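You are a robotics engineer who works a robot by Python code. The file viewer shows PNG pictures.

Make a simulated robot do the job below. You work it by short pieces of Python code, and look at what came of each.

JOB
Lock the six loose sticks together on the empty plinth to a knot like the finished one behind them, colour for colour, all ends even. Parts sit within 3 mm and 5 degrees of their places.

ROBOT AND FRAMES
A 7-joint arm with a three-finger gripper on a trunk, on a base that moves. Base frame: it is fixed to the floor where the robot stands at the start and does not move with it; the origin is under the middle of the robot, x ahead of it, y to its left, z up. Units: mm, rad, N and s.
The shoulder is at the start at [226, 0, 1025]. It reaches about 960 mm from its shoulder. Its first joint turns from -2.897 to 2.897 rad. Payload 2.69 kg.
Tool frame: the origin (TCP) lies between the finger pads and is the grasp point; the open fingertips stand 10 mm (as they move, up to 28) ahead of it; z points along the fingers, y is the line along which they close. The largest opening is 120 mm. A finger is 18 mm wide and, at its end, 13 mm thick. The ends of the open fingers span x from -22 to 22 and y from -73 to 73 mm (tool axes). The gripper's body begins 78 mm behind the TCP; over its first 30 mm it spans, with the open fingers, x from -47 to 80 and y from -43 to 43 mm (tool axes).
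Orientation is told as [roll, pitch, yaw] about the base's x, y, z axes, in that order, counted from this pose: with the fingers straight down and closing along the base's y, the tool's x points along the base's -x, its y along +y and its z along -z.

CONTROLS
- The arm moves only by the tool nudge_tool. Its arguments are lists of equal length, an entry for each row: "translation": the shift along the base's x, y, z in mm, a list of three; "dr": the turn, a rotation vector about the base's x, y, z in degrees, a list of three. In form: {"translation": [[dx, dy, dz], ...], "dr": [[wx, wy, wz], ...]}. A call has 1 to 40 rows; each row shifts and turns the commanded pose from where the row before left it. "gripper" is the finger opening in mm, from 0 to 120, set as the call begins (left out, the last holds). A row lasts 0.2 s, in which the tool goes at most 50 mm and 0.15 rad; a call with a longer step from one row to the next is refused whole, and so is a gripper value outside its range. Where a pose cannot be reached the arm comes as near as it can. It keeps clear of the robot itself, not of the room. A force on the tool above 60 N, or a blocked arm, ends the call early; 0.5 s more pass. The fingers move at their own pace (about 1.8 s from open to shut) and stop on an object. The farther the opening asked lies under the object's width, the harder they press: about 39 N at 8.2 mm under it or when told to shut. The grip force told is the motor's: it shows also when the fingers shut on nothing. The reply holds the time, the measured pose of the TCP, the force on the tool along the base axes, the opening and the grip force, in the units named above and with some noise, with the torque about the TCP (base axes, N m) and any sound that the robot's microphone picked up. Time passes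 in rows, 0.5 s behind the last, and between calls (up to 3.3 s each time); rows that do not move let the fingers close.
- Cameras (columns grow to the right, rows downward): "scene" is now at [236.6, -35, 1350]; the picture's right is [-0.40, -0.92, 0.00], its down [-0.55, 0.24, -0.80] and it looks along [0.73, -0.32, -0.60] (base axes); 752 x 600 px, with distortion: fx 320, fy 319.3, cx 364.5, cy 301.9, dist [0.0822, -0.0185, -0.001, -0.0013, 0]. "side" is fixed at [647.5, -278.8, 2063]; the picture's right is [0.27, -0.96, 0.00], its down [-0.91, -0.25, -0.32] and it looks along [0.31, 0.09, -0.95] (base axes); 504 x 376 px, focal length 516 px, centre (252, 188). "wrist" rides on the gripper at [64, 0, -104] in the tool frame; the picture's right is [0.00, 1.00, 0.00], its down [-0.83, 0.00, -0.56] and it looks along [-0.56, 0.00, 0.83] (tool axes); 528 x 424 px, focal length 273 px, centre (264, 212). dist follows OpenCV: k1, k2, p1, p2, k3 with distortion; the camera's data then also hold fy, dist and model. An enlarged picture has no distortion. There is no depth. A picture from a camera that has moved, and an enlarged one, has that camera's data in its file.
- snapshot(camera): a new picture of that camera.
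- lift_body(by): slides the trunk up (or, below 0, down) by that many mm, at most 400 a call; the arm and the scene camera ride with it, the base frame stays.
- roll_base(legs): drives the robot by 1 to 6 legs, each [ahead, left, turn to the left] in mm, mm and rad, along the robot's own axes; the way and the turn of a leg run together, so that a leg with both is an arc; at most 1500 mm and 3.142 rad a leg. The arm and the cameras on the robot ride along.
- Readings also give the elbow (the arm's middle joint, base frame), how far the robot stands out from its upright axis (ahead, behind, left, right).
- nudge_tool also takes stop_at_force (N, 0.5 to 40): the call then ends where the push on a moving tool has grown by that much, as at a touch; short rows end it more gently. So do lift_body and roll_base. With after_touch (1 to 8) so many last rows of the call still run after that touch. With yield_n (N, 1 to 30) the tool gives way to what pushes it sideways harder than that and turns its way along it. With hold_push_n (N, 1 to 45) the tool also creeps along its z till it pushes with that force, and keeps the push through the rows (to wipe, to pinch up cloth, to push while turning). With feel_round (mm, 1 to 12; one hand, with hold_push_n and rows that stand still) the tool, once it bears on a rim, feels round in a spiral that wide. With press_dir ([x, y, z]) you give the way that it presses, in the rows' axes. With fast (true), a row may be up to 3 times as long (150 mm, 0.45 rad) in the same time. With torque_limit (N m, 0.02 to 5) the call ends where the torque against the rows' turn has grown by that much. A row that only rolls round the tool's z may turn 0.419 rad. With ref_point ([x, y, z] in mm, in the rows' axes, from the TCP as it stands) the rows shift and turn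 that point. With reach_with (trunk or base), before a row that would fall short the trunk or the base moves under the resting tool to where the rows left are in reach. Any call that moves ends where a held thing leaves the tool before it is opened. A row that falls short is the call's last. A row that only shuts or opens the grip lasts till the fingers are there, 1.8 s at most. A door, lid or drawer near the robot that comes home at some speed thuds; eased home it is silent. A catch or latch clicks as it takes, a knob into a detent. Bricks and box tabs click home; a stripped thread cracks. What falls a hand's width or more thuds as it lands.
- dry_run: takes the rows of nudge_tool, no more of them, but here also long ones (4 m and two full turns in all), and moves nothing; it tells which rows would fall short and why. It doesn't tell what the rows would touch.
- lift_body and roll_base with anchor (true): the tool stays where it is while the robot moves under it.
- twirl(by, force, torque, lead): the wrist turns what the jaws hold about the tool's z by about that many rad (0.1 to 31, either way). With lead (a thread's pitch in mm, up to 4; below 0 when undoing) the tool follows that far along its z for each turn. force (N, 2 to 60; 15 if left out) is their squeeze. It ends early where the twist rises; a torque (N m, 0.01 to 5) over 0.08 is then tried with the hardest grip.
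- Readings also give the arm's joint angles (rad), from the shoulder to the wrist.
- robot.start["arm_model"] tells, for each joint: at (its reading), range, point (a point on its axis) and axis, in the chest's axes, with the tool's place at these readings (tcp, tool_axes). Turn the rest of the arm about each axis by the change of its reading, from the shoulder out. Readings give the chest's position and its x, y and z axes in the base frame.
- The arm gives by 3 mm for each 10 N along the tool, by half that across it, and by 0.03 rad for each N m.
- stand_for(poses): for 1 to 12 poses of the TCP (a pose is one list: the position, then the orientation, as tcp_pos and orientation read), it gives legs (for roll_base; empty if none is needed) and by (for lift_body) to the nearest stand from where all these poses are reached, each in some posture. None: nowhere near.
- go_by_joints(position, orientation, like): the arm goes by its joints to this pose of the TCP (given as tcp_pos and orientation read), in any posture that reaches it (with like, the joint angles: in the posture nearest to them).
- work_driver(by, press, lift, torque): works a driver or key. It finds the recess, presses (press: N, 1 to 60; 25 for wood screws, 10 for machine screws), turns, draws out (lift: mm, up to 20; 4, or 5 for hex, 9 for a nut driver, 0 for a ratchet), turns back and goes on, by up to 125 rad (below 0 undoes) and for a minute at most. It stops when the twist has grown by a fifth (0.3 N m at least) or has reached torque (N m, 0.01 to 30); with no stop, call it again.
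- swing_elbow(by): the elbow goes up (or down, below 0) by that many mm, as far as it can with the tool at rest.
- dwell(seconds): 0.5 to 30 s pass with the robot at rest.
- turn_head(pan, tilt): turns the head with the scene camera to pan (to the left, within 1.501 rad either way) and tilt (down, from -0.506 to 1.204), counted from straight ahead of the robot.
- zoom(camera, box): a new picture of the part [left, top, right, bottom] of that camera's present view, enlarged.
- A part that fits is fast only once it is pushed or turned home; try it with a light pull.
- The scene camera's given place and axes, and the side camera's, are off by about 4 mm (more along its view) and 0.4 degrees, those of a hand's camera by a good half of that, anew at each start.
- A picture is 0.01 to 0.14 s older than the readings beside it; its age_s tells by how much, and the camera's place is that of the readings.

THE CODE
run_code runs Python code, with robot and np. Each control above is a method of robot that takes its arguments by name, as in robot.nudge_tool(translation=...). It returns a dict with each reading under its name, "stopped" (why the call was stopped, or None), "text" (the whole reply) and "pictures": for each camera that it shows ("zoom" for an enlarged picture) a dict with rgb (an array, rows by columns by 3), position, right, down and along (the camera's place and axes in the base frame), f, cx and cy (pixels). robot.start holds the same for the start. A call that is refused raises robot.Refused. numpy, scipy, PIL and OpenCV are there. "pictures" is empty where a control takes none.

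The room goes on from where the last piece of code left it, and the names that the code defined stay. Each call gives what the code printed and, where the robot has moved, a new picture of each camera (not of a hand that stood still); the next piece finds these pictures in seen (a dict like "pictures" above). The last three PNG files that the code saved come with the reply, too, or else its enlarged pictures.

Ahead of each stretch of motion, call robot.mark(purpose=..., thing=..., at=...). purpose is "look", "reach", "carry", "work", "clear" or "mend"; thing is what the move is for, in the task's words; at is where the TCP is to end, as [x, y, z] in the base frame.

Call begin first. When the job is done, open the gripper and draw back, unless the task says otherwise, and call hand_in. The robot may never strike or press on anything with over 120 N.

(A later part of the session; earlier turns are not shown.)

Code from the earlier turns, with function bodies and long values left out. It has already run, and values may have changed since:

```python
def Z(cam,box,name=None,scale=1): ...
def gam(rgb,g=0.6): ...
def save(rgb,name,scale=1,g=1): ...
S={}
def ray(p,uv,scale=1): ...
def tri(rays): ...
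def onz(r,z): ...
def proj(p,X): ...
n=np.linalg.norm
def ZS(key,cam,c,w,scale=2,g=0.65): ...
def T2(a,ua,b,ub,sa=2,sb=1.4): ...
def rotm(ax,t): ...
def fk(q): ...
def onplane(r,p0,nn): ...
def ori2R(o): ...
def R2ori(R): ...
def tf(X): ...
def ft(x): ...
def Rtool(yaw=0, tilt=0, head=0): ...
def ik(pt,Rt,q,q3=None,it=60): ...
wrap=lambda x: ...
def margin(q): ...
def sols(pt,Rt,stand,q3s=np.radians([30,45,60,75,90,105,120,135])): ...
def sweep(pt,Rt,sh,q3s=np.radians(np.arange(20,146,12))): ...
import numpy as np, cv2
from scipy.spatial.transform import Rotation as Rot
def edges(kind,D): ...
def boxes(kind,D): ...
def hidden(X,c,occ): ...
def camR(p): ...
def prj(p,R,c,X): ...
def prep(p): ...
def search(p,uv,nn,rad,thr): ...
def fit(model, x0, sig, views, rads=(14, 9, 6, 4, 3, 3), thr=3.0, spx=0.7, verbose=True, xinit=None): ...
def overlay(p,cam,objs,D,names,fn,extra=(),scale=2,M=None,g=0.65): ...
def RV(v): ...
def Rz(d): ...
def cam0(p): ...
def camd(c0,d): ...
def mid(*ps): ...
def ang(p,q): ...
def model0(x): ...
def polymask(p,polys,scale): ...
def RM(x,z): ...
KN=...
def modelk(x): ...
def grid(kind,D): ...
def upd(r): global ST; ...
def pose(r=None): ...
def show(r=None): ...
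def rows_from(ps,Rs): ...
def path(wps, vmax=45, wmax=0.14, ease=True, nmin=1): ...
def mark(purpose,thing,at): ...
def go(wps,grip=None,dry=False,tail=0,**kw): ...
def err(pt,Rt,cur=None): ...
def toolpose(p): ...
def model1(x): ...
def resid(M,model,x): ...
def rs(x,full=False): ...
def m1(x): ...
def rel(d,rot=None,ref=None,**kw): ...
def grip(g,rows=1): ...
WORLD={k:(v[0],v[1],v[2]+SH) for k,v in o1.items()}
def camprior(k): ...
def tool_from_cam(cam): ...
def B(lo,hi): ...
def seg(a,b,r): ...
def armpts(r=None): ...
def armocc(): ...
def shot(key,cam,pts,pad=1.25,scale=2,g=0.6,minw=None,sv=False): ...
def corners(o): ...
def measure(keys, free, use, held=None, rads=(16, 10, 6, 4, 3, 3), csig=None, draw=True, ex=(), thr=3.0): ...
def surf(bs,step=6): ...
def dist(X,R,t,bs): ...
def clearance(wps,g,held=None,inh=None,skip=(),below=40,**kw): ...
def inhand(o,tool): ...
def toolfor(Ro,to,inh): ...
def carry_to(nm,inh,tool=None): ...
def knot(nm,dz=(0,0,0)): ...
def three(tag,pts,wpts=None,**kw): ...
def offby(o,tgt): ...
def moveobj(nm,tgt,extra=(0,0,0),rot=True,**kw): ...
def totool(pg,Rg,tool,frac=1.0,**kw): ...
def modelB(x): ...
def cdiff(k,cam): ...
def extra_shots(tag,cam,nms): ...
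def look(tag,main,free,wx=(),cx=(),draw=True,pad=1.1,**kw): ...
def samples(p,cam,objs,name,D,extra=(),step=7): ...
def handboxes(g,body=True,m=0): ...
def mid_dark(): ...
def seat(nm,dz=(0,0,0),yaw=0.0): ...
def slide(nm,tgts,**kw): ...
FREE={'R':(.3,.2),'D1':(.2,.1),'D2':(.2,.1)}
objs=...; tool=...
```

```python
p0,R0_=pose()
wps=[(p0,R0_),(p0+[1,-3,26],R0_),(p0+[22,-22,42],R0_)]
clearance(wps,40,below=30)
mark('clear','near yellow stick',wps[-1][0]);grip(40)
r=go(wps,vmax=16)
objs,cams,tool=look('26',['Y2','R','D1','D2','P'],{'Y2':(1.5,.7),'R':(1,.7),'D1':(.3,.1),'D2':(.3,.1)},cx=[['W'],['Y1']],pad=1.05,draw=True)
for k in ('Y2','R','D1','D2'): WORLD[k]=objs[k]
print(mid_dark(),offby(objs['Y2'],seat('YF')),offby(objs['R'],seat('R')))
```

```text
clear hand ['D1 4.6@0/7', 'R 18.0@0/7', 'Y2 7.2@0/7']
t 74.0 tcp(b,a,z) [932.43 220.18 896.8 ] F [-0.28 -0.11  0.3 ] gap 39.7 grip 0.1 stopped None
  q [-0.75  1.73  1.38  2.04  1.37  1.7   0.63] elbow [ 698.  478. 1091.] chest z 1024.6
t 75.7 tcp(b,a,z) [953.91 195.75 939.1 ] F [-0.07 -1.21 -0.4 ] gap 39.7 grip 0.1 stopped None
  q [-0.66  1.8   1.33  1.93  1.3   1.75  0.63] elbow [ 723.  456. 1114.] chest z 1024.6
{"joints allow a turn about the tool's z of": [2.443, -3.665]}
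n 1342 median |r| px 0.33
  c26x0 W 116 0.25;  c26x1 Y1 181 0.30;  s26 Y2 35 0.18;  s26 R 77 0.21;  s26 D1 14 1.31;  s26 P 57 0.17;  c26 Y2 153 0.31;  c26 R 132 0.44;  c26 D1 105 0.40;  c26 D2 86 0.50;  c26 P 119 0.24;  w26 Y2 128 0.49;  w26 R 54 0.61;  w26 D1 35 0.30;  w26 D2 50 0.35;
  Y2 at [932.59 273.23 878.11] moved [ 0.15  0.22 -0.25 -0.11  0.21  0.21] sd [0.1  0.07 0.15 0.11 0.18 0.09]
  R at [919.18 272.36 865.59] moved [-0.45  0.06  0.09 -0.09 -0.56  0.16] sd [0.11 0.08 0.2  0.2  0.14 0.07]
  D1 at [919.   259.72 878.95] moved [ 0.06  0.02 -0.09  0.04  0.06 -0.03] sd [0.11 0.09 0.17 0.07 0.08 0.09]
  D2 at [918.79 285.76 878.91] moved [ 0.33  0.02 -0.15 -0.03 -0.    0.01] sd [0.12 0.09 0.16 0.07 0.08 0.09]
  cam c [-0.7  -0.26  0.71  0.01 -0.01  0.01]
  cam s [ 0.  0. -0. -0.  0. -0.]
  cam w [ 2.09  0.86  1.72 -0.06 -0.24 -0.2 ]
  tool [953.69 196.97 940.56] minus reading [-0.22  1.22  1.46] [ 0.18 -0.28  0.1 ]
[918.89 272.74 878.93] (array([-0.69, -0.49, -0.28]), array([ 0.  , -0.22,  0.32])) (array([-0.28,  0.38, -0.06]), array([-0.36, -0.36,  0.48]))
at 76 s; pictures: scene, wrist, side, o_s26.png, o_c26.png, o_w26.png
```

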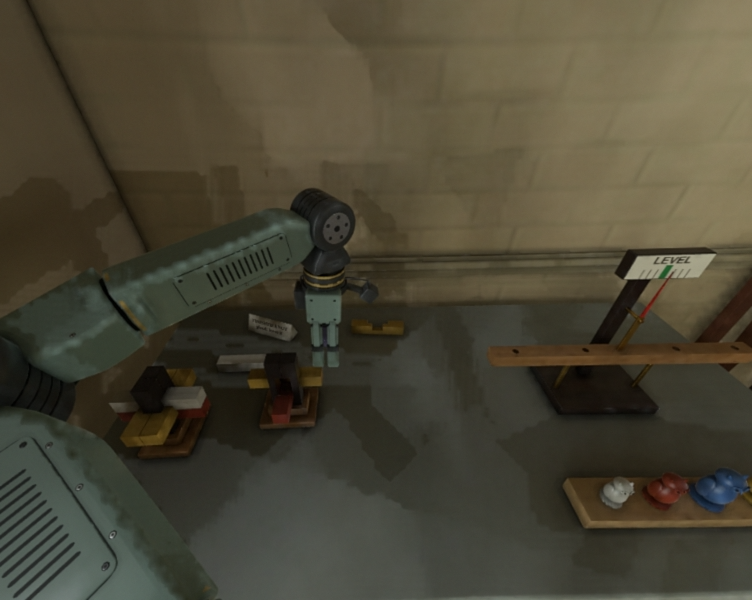

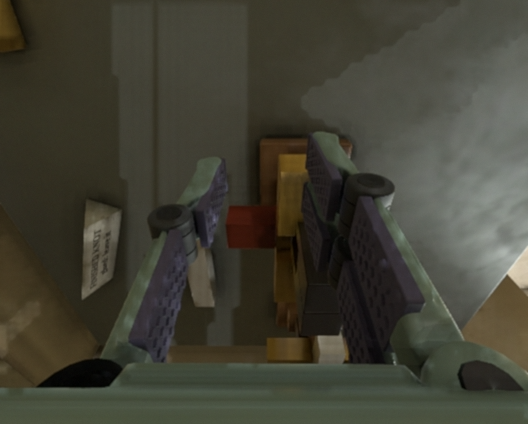

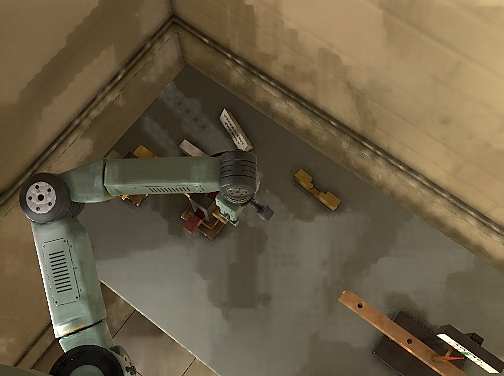

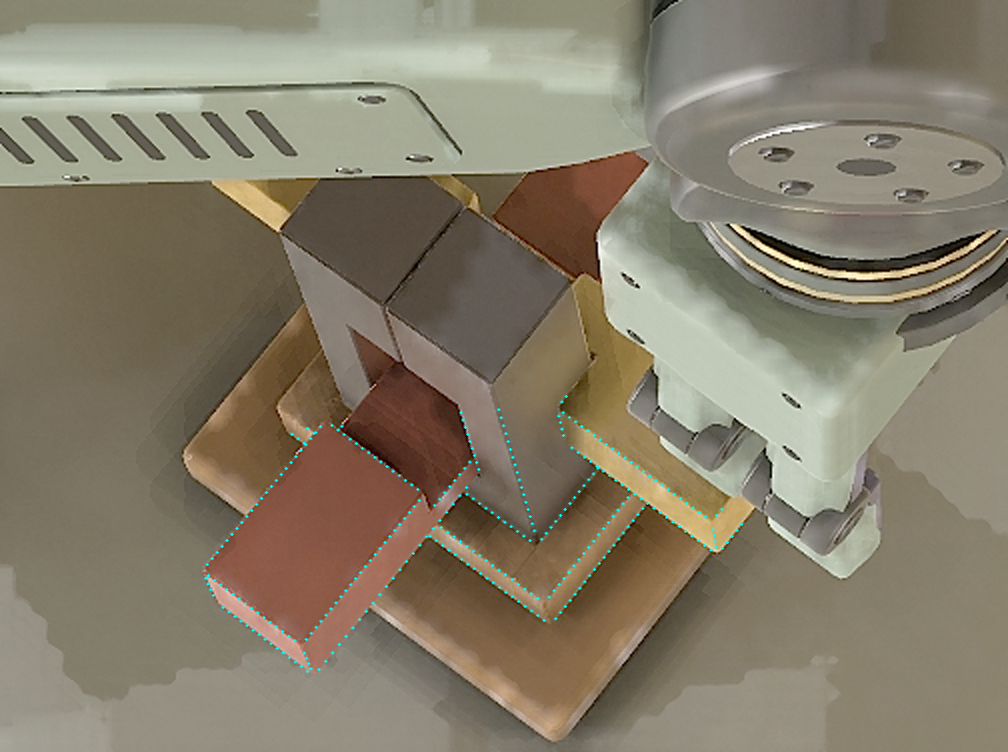

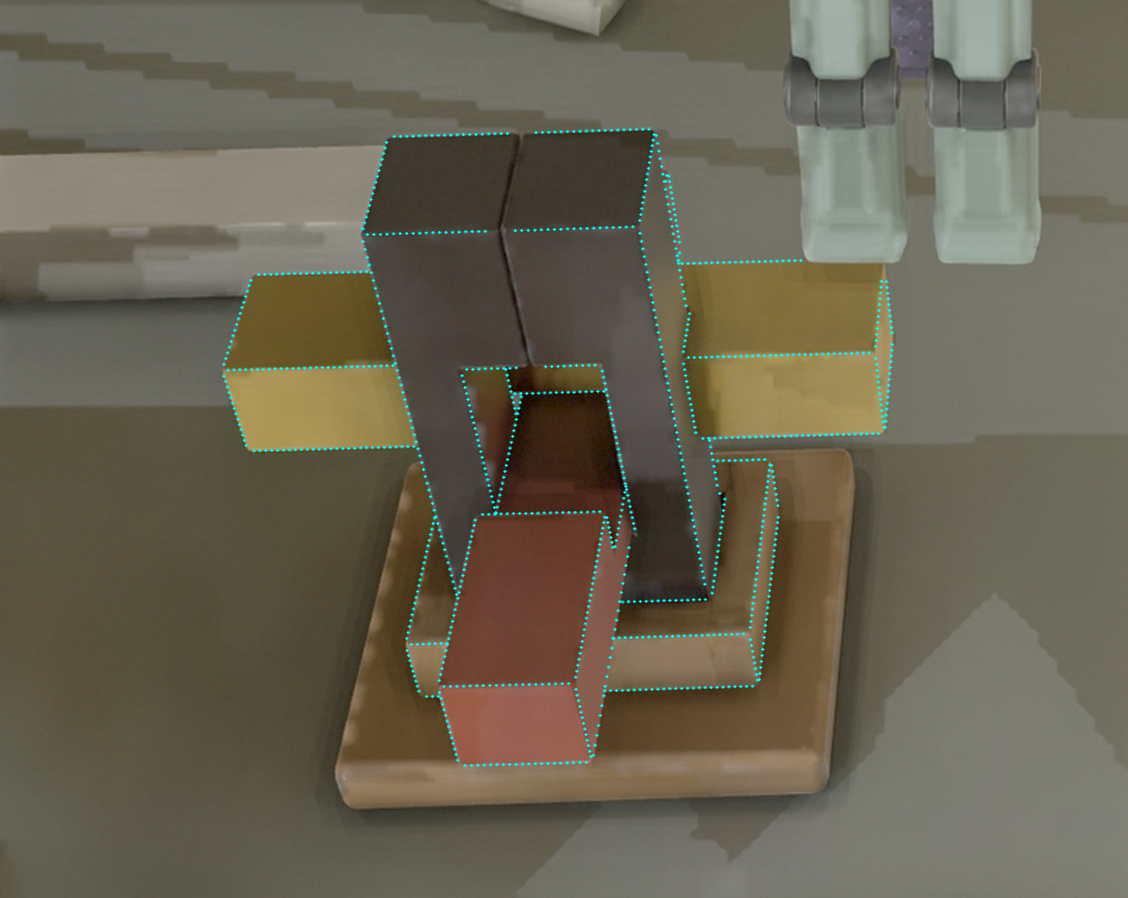

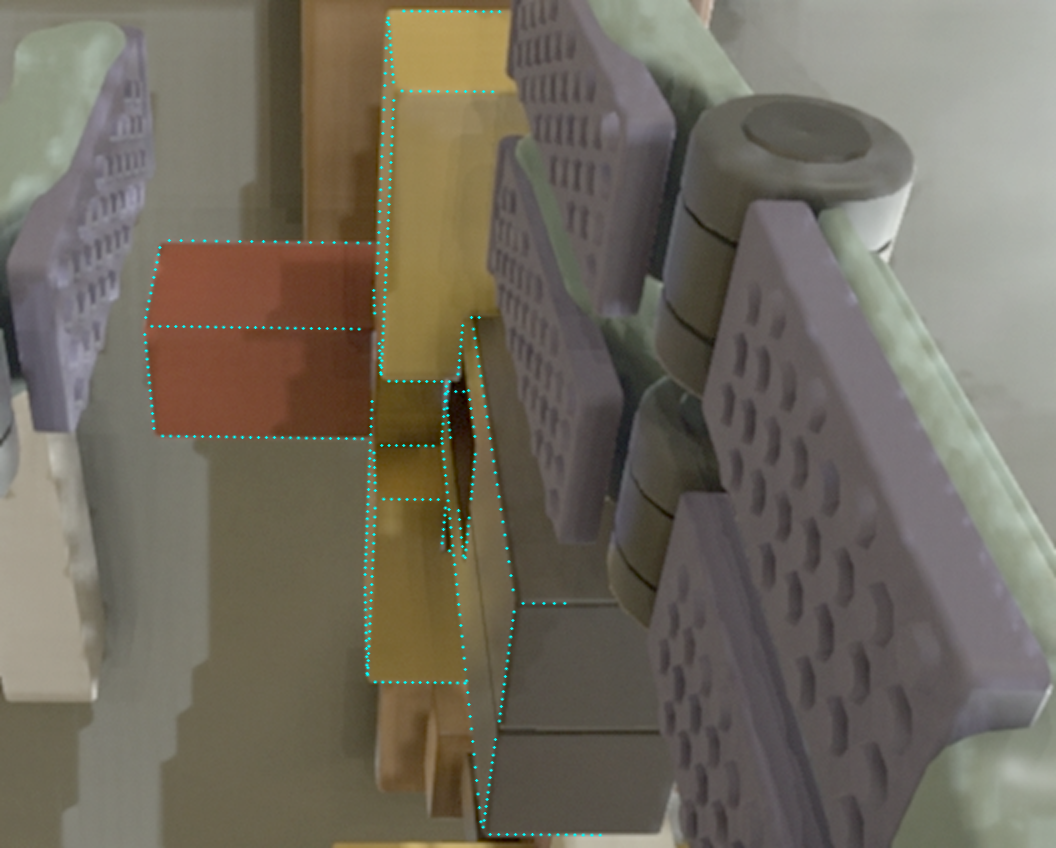

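```python
kind,Ro,to=WORLD['Y1'];yaw=np.degrees(np.arctan2(Ro[1,0],Ro[0,0]));print(yaw)
Rg=Rtool(yaw+180);tipc=to+Ro[:,0]*44;tipc[2]=to[2]+12.55-6.5
pg=tipc-27.7*Rg[:,2];pre=pg-28*Rg[:,2];print(pg,pre)
p0,R0_=pose()
wps=[(p0,R0_),([1065,105,925],Rtool(87)),(pre,Rg)]
clearance(wps+[(pg,Rg)],40,below=60);t=go(wps,dry=True)
if 'every row' in t:
    mark('reach','far yellow stick',pre)
    r=go(wps);err(pre,Rg)
    objs,cams,tool=look('27',['Y1'],{'Y1':([.3,.3,.05],[.03,.03,.2])},cx=[['Y2','R','D1','D2','P']],pad=1.5,draw=True)
    WORLD['Y1']=objs['Y1']
```

```text
-95.09986438563696
[1136.87   42.21  846.31] [1136.87   42.21  874.31]
  clear hand ['D1 27.4@0/29', 'D2 53.4@0/29', 'R 53.8@0/29', 'Y1 7.7@29/29', 'Y2 20.8@0/29']
8 rows: every row is in reach
t 77.7 tcp(b,a,z) [1137.39   42.85  875.  ] F [-0.07  0.19  0.3 ] gap 39.7 grip 0.0 stopped None
  q [0.01 1.71 1.55 1.13 1.45 1.65 0.88] elbow [ 858.  269. 1077.] chest z 1024.6
{"joints allow a turn about the tool's z of": [2.094, -3.84]}
  off target [0.51 0.64 0.69] [ 0.23 -0.02  0.16]
n 331 median |r| px 0.29
  c27x0 Y2 25 0.12;  s27 Y1 6 0.18;  c27 Y1 157 0.28;  w27 Y1 143 0.38;
  Y1 at [1140.85   86.06  812.56] moved [ 0.06  0.02  0.   -0.    0.   -0.13] sd [0.25 0.13 0.05 0.03 0.03 0.12]
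  cam c [-0.62 -0.41  0.45  0.01 -0.01  0.04]
  cam s [-0. -0.  0.  0. -0. -0.]
  cam w [-0.23  0.34  0.93 -0.07 -0.03 -0.06]
  tool [1137.19   42.56  874.53] minus reading [-0.2  -0.29 -0.47] [ 0.24 -0.18  0.11]
at 78 s; pictures: scene, wrist, side, o_s27.png, o_c27.png, o_w27.png
```

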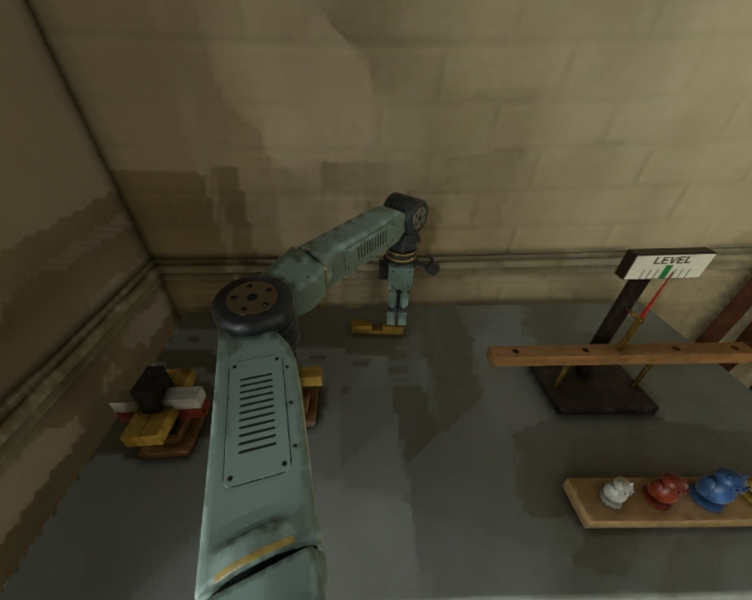

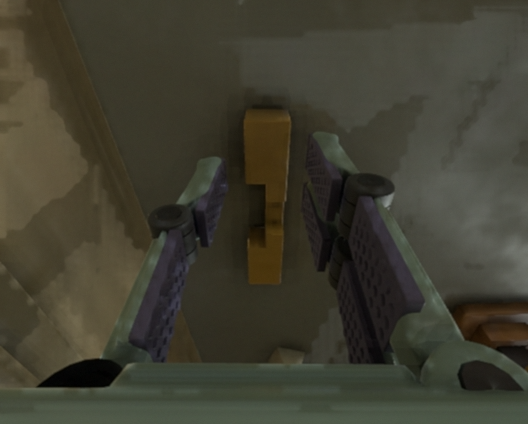

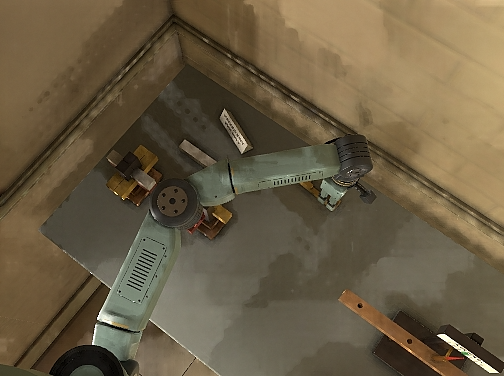

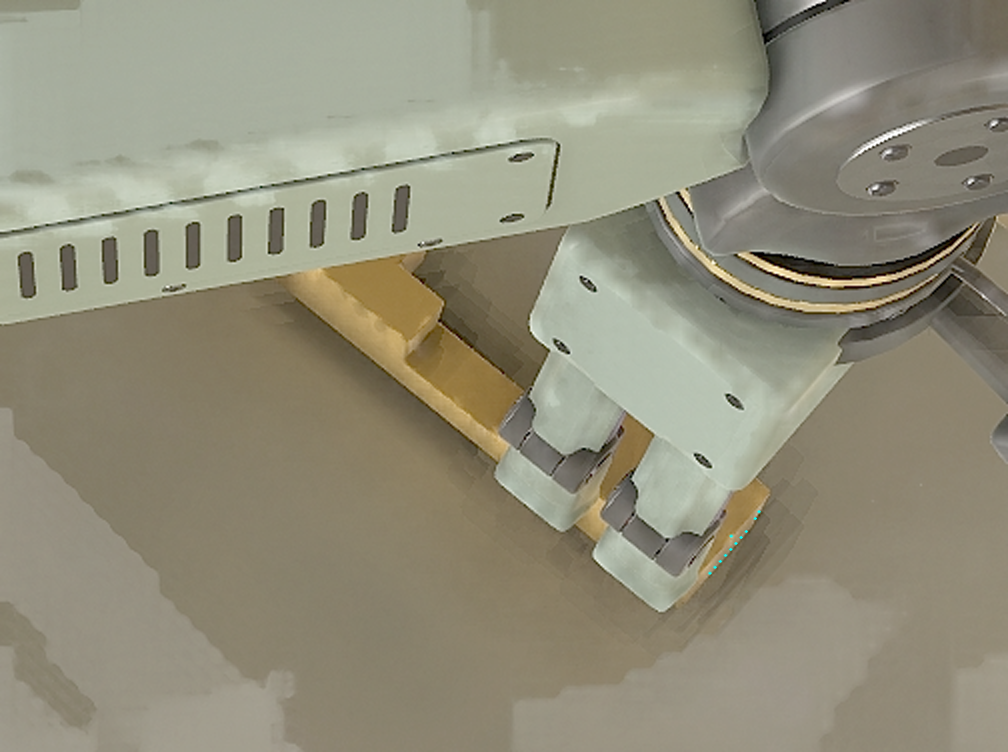

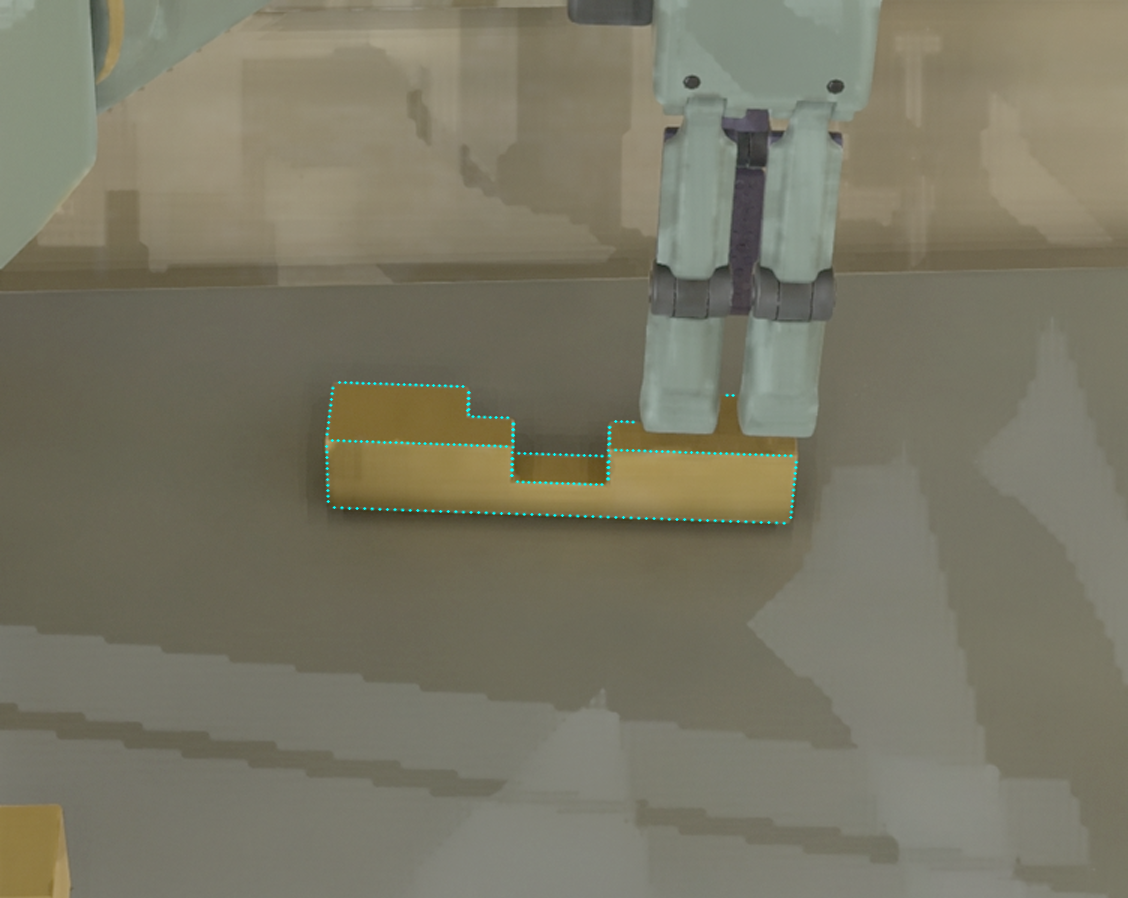

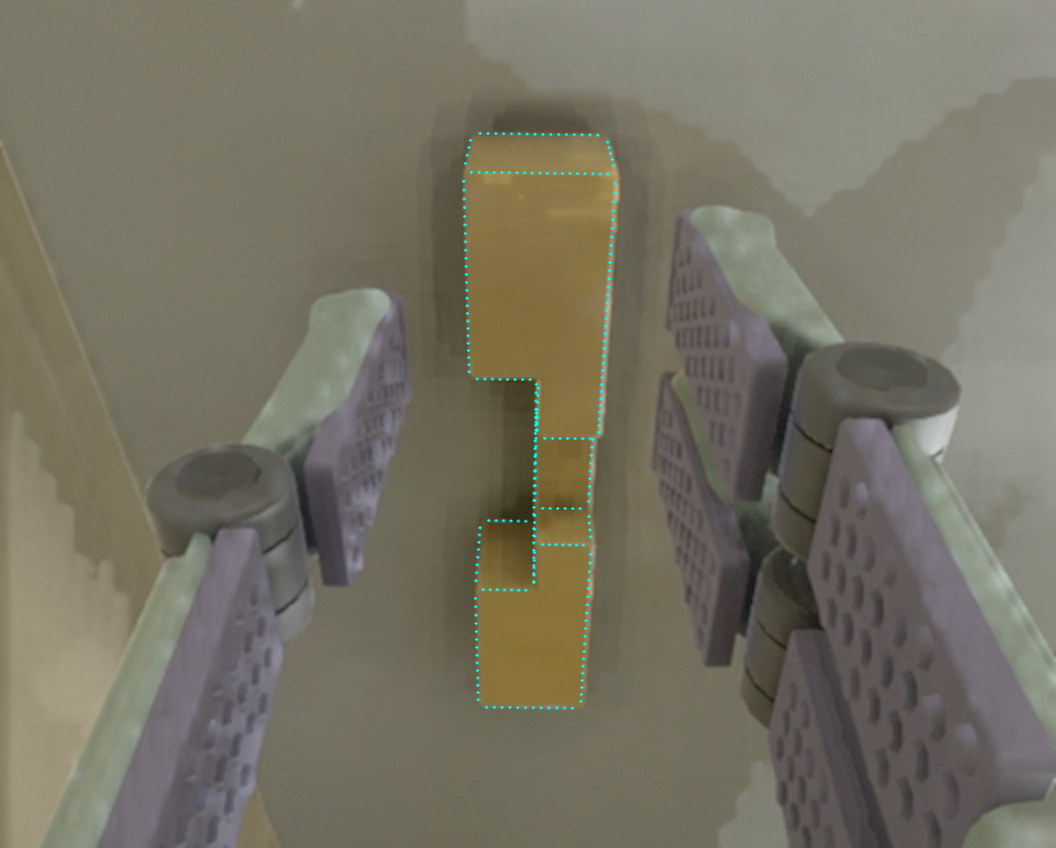

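```python
def tipcheck(k,cam,tool,g,uv,sc):
    p=S[k];u,v=(np.array(uv)+.5)/sc;d=cam[0]@np.array([(u-p['cx'])/p['f'],(v-p['cy'])/p['f'],1]);d/=n(d)
    o=tool[1].T@(cam[1]-tool[0]);d=tool[1].T@d;nn=np.array([d[2],-d[1]]);nn/=n(nn);nn*=np.sign(nn[1])
    for r_ in (4,6):
        yc=g/2+13-r_;zc=((o[1:]@nn)-r_-yc*nn[0])/nn[1];print('tip z for radius',r_,round(zc+r_,2))
tipcheck('c27',cams['c27'],tool,39.7,(780,435.5),1.5)
mark('reach','far yellow stick',pg)
r=totool(pg+[0,0,-0.3],Rg,tool,0.6,vmax=10,stop_at_force=4)
if not r['stopped']:
    grip(16)
objs,cams,tool=look('28',['Y1'],{'Y1':([1,1,.2],[.2,.3,1])},pad=1.5,draw=False)
WORLD['Y1']=objs['Y1'];INH=inhand(objs['Y1'],tool);print(INH,'grip depth',27.7-(INH[1][2]-12.55))
save(S['w28']['rgb'],'w28',2,0.6);save(S['c28']['rgb'],'c28',1.5,0.6)
```

```text
tip z for radius 4 27.2
tip z for radius 6 28.29
  step [ -0.31  -0.35 -28.52] [-0.28  0.12 -0.16]
t 79.3 tcp(b,a,z) [1137.4    42.53  849.  ] F [-0.98  0.05  0.1 ] gap 39.7 grip 0.0 stopped None
  q [-0.    1.68  1.57  1.15  1.48  1.61  0.87] elbow [ 859.  270. 1065.] chest z 1024.6
{"joints allow a turn about the tool's z of": [2.094, -3.84]}
t 80.2 tcp(b,a,z) [1137.53   42.48  849.1 ] F [0.6  0.12 0.1 ] gap 25.5 grip 35.9 stopped None
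  q [0.   1.68 1.57 1.14 1.47 1.62 0.88] elbow [ 856.  269. 1064.] chest z 1024.6
n 293 median |r| px 0.32
  s28 Y1 4 0.10;  c28 Y1 137 0.27;  w28 Y1 152 0.38;
  Y1 at [1140.85   85.46  812.58] moved [ 0.01 -0.59  0.02 -0.07  0.1   0.05] sd [0.75 0.2  0.2  0.14 0.21 0.18]
  cam c [-0.24 -0.06  0.17  0.02 -0.04 -0.  ]
  cam s [-0.  0.  0. -0. -0.  0.]
  cam w [ 0.4  -0.11  1.77 -0.09 -0.01  0.02]
  tool [1136.62   42.82  847.6 ] minus reading [-0.92  0.34 -1.5 ] [ 0.1  -0.11  0.01]
(array([[ 1.,  0., -0.],
       [ 0., -1.,  0.],
       [-0., -0., -1.]]), array([-42.82,  -0.57,  35.05])) grip depth 5.197082806573661
at 80 s; pictures: scene, wrist, side, w28.png, c28.png
```

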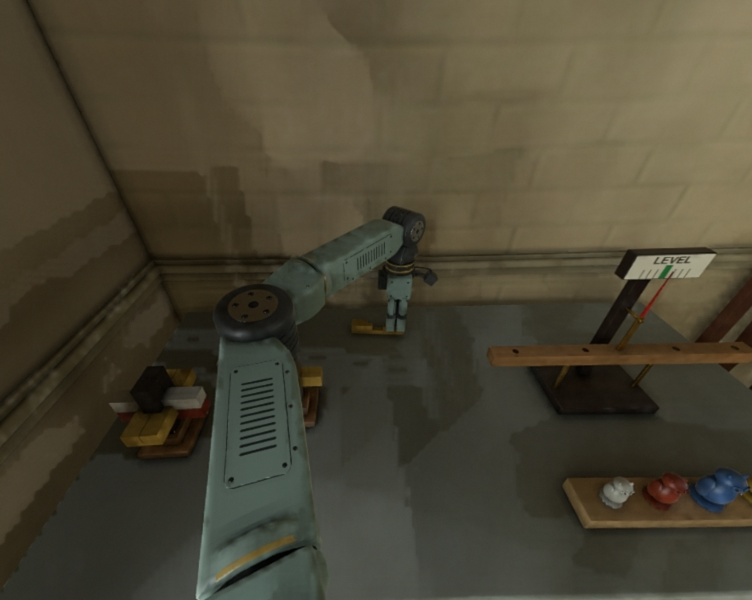

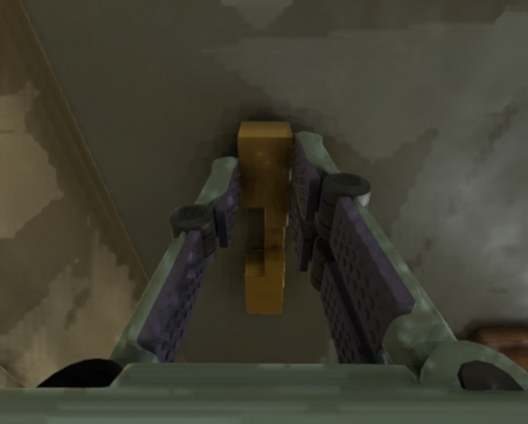

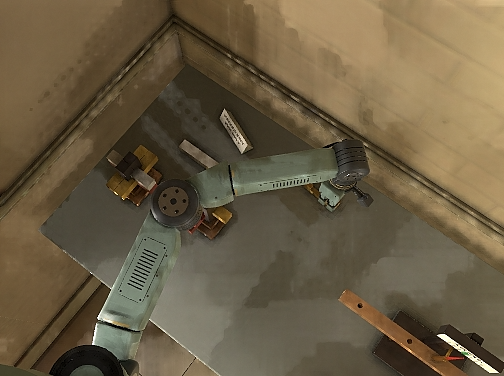

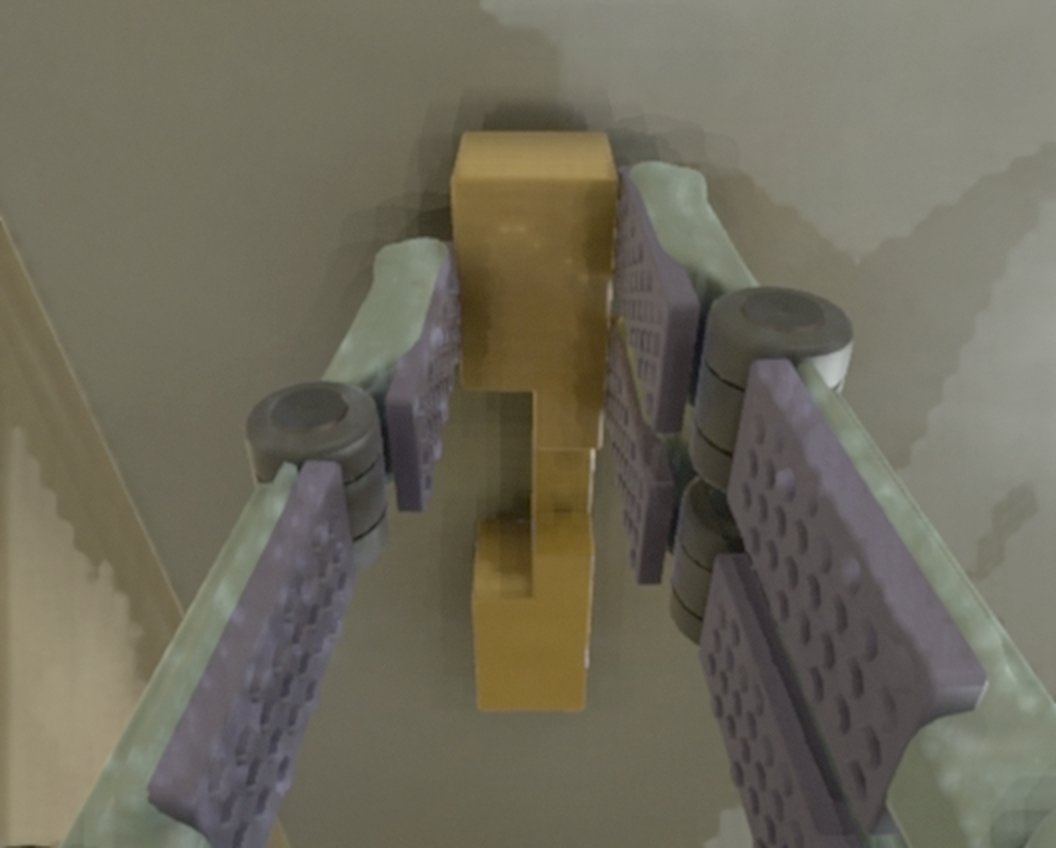

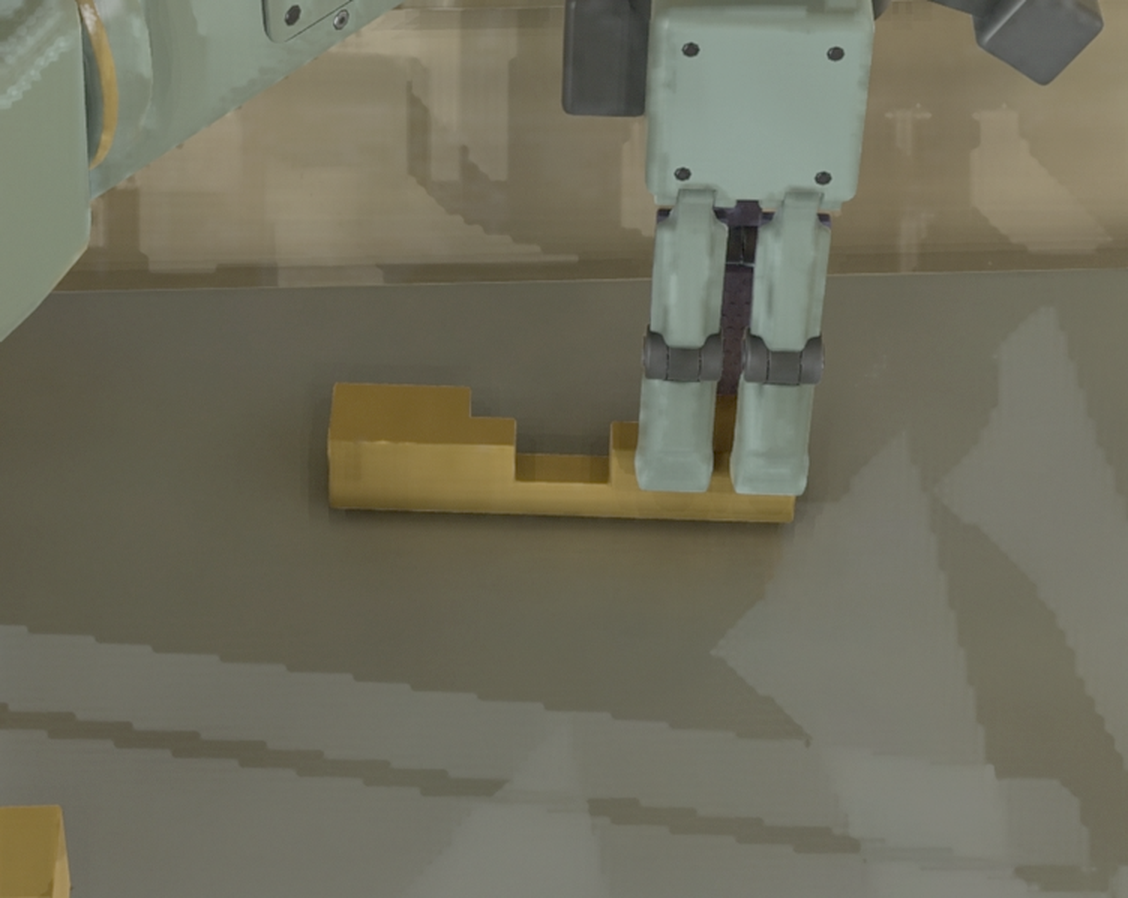

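```python
KN['YN']=('yel',Rz(-90),[-13,0,-0.8])
Ro,to=seat('YN',[-19,-2,13+5]);pT,RTl=toolfor(Ro,to,INH);print(pT)
mark('carry','far yellow stick',pT)
r=rel([-6,1,14],vmax=6,tail=2);carry_to('Y1',INH)
objs,cams,tool=look('29',['Y1'],{'Y1':(2,1)},pad=1.5,draw=False)
I2=inhand(objs['Y1'],tool);print(I2[1],np.degrees(Rot.from_matrix(I2[0]@INH[0].T).as_rotvec()))
p0,R0_=pose()
wps=[(p0,R0_),([1050,62,893],Rtool(86.5)),([915,105,925],Rtool(89)),(pT+[-16,-50,6],RTl),(pT,RTl)]
clearance(wps,25,'Y1',INH,below=60);t=go(wps,dry=True,vmax=36)
save(S['w29']['rgb'],'w29',1.5,0.6)
```

```text
[886.47 227.84 931.08]
t 81.7 tcp(b,a,z) [1130.85   43.98  861.4 ] F [-0.06 -0.13 -0.8 ] gap 25.5 grip 36.1 stopped None
  q [-0.01  1.7   1.56  1.17  1.46  1.64  0.87] elbow [ 856.  275. 1070.] chest z 1024.6
{'mean force': [0.18, 0.09, -0.22], "joints allow a turn about the tool's z of": [2.094, -3.84]}
n 292 median |r| px 0.35
  s29 Y1 5 0.15;  c29 Y1 137 0.29;  w29 Y1 150 0.44;
  Y1 at [1134.78   87.03  827.2 ] moved [-0.24  0.47  0.9   0.14  0.03  0.14] sd [0.98 0.2  1.09 0.2  0.3  0.2 ]
  cam c [-0.25 -0.18  0.36  0.04 -0.02 -0.  ]
  cam s [ 0.  0. -0. -0.  0.  0.]
  cam w [ 0.69 -0.15  0.25 -0.05  0.11 -0.  ]
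  tool [1130.73   44.21  862.43] minus reading [-0.12  0.23  1.03] [0.19 0.02 0.12]
[-42.93  -0.54  35.33] [-0.01  0.05 -0.02]
  clear hand ['D1 9.6@38/38', 'D2 35.7@38/38', 'R 26.7@38/38', 'Y2 14.1@38/38']
  clear held ['D1 7.0@28/38', 'D2 6.8@38/38', 'R 5.1@38/38', 'Y2 -4.6@24/38', 'P 50.8@25/38']
12 rows: every row is in reach
at 82 s; pictures: scene, wrist, side, w29.png
```

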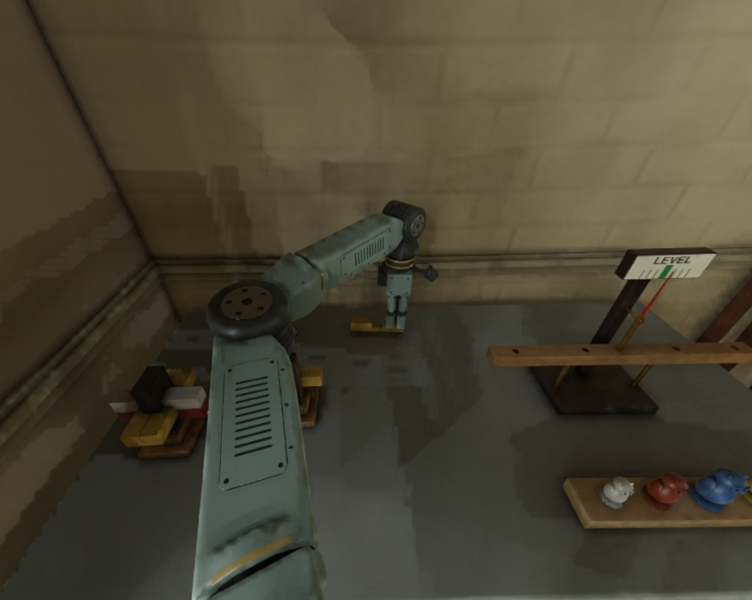

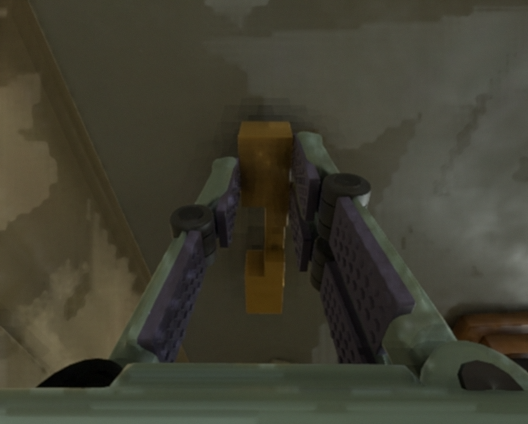

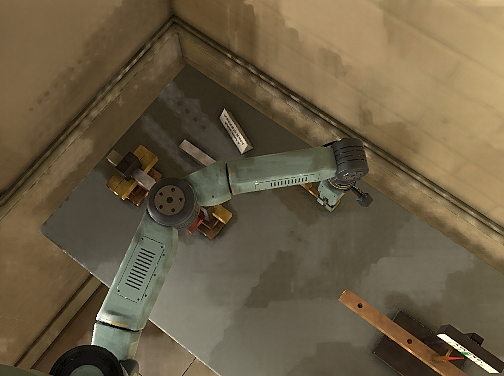

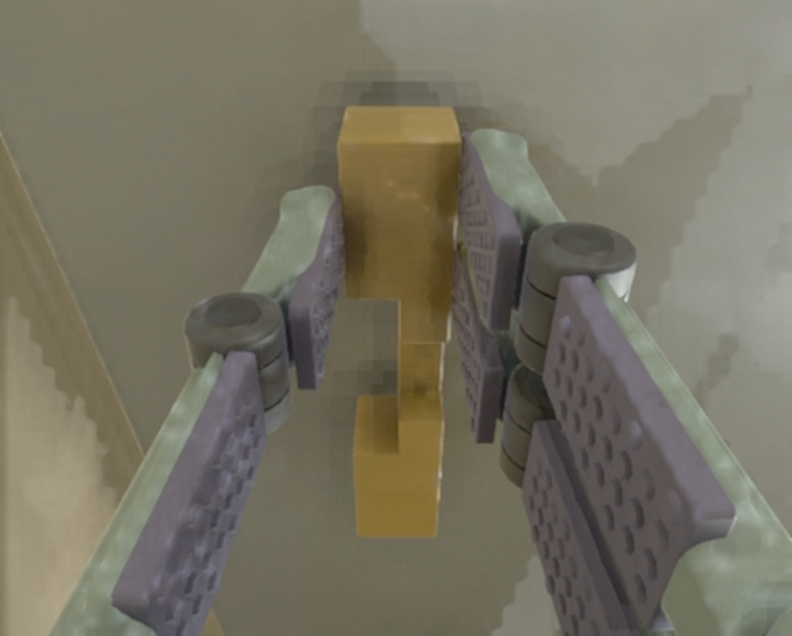

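```python
INH=(INH[0],(INH[1]+I2[1])/2)
wps=[(p0,R0_),([1050,50,893],Rtool(86.5)),([925,62,924],Rtool(89)),([870,115,935],RTl),(pT+[-15,-40,4],RTl),(pT,RTl)]
clearance(wps,25,'Y1',INH,below=70);t=go(wps,dry=True,vmax=34)
if 'every row' in t:
    r=go(wps,vmax=34);err(pT,RTl);carry_to('Y1',INH)
    FREE={'R':(.3,.2),'D1':(.2,.1),'D2':(.2,.1),'Y2':(.3,.2)}
    ALL=['Y1','Y2','R','D1','D2','P']
    objs,cams,tool=look('30',ALL,{'Y1':(3,1),**FREE},cx=[['W']],wx=[['W']],pad=1.05)
    for k in ALL: WORLD[k]=objs[k]
    print(mid_dark(),offby(objs['Y1'],seat('YN')),offby(objs['R'],seat('R')),inhand(objs['Y1'],tool)[1])
```

```text
clear hand ['D1 9.6@42/42', 'D2 35.7@42/42', 'R 26.7@42/42', 'Y2 14.1@42/42']
  clear held ['D1 7.5@42/42', 'D2 6.8@42/42', 'R 4.9@42/42', 'Y2 20.3@42/42', 'P 51.8@42/42', 'FR 68.2@42/42', 'FW 68.0@42/42', 'plinthbase 69.8@42/42']
14 rows: every row is in reach
t 85.1 tcp(b,a,z) [887.06 226.75 930.2 ] F [-0.09 -0.04 -1.1 ] gap 25.5 grip 35.9 stopped None
  q [-0.88  1.76  1.26  2.15  1.24  1.72  0.61] elbow [ 654.  498. 1101.] chest z 1023.6
{"joints allow a turn about the tool's z of": [2.443, -3.665]}
  off target [ 0.59 -1.09 -0.88] [ 0.04 -0.27  0.14]
n 1001 median |r| px 0.33
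  w30x0 W 63 0.14;  c30x0 W 93 0.33;  s30 Y1 9 0.19;  s30 R 21 0.18;  c30 Y1 167 0.31;  c30 Y2 77 0.25;  c30 R 83 0.38;  c30 D1 1 0.31;  c30 D2 68 0.53;  c30 P 77 0.22;  w30 Y1 157 0.72;  w30 Y2 56 0.23;  w30 R 53 0.42;  w30 D1 8 0.38;  w30 D2 53 0.29;  w30 P 15 0.18;
  Y1 at [885.83 271.52 896.19] moved [-1.7   1.78  1.05  0.02  0.93  0.13] sd [0.12 0.09 0.18 0.12 0.22 0.07]
  R at [919.23 272.51 865.39] moved [ 0.05  0.15 -0.2   0.03 -0.15  0.16] sd [0.1  0.09 0.17 0.15 0.1  0.07]
  D1 at [919.17 259.67 879.  ] moved [ 0.17 -0.04  0.05 -0.01  0.08 -0.  ] sd [0.13 0.16 0.2  0.1  0.08 0.1 ]
  D2 at [918.72 285.65 878.92] moved [-0.07 -0.12  0.02 -0.05 -0.02  0.06] sd [0.11 0.1  0.14 0.08 0.08 0.09]
  Y2 at [932.45 273.18 878.14] moved [-0.13 -0.05  0.03  0.01  0.05 -0.08] sd [0.14 0.08 0.19 0.11 0.17 0.1 ]
  cam c [-0.59 -0.26  0.55  0.01 -0.01  0.04]
  cam s [-0.01  0.   -0.   -0.   -0.   -0.  ]
  cam w [ 1.56  1.73  1.46 -0.19 -0.21 -0.07]
  tool [885.6  228.55 930.91] minus reading [-1.46  1.79  0.71] [ 0.1  -0.15 -0.02]
[918.95 272.66 878.96] (array([ 20.12,   1.14, -18.02]), array([-0.06, -0.66, -0.27])) (array([-0.29,  0.15,  0.18]), array([-0.39, -0.21,  0.31])) [-42.81  -0.21  34.93]
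at 85 s; pictures: scene, wrist, side, o_s30.png, o_c30.png, o_w30.png
```

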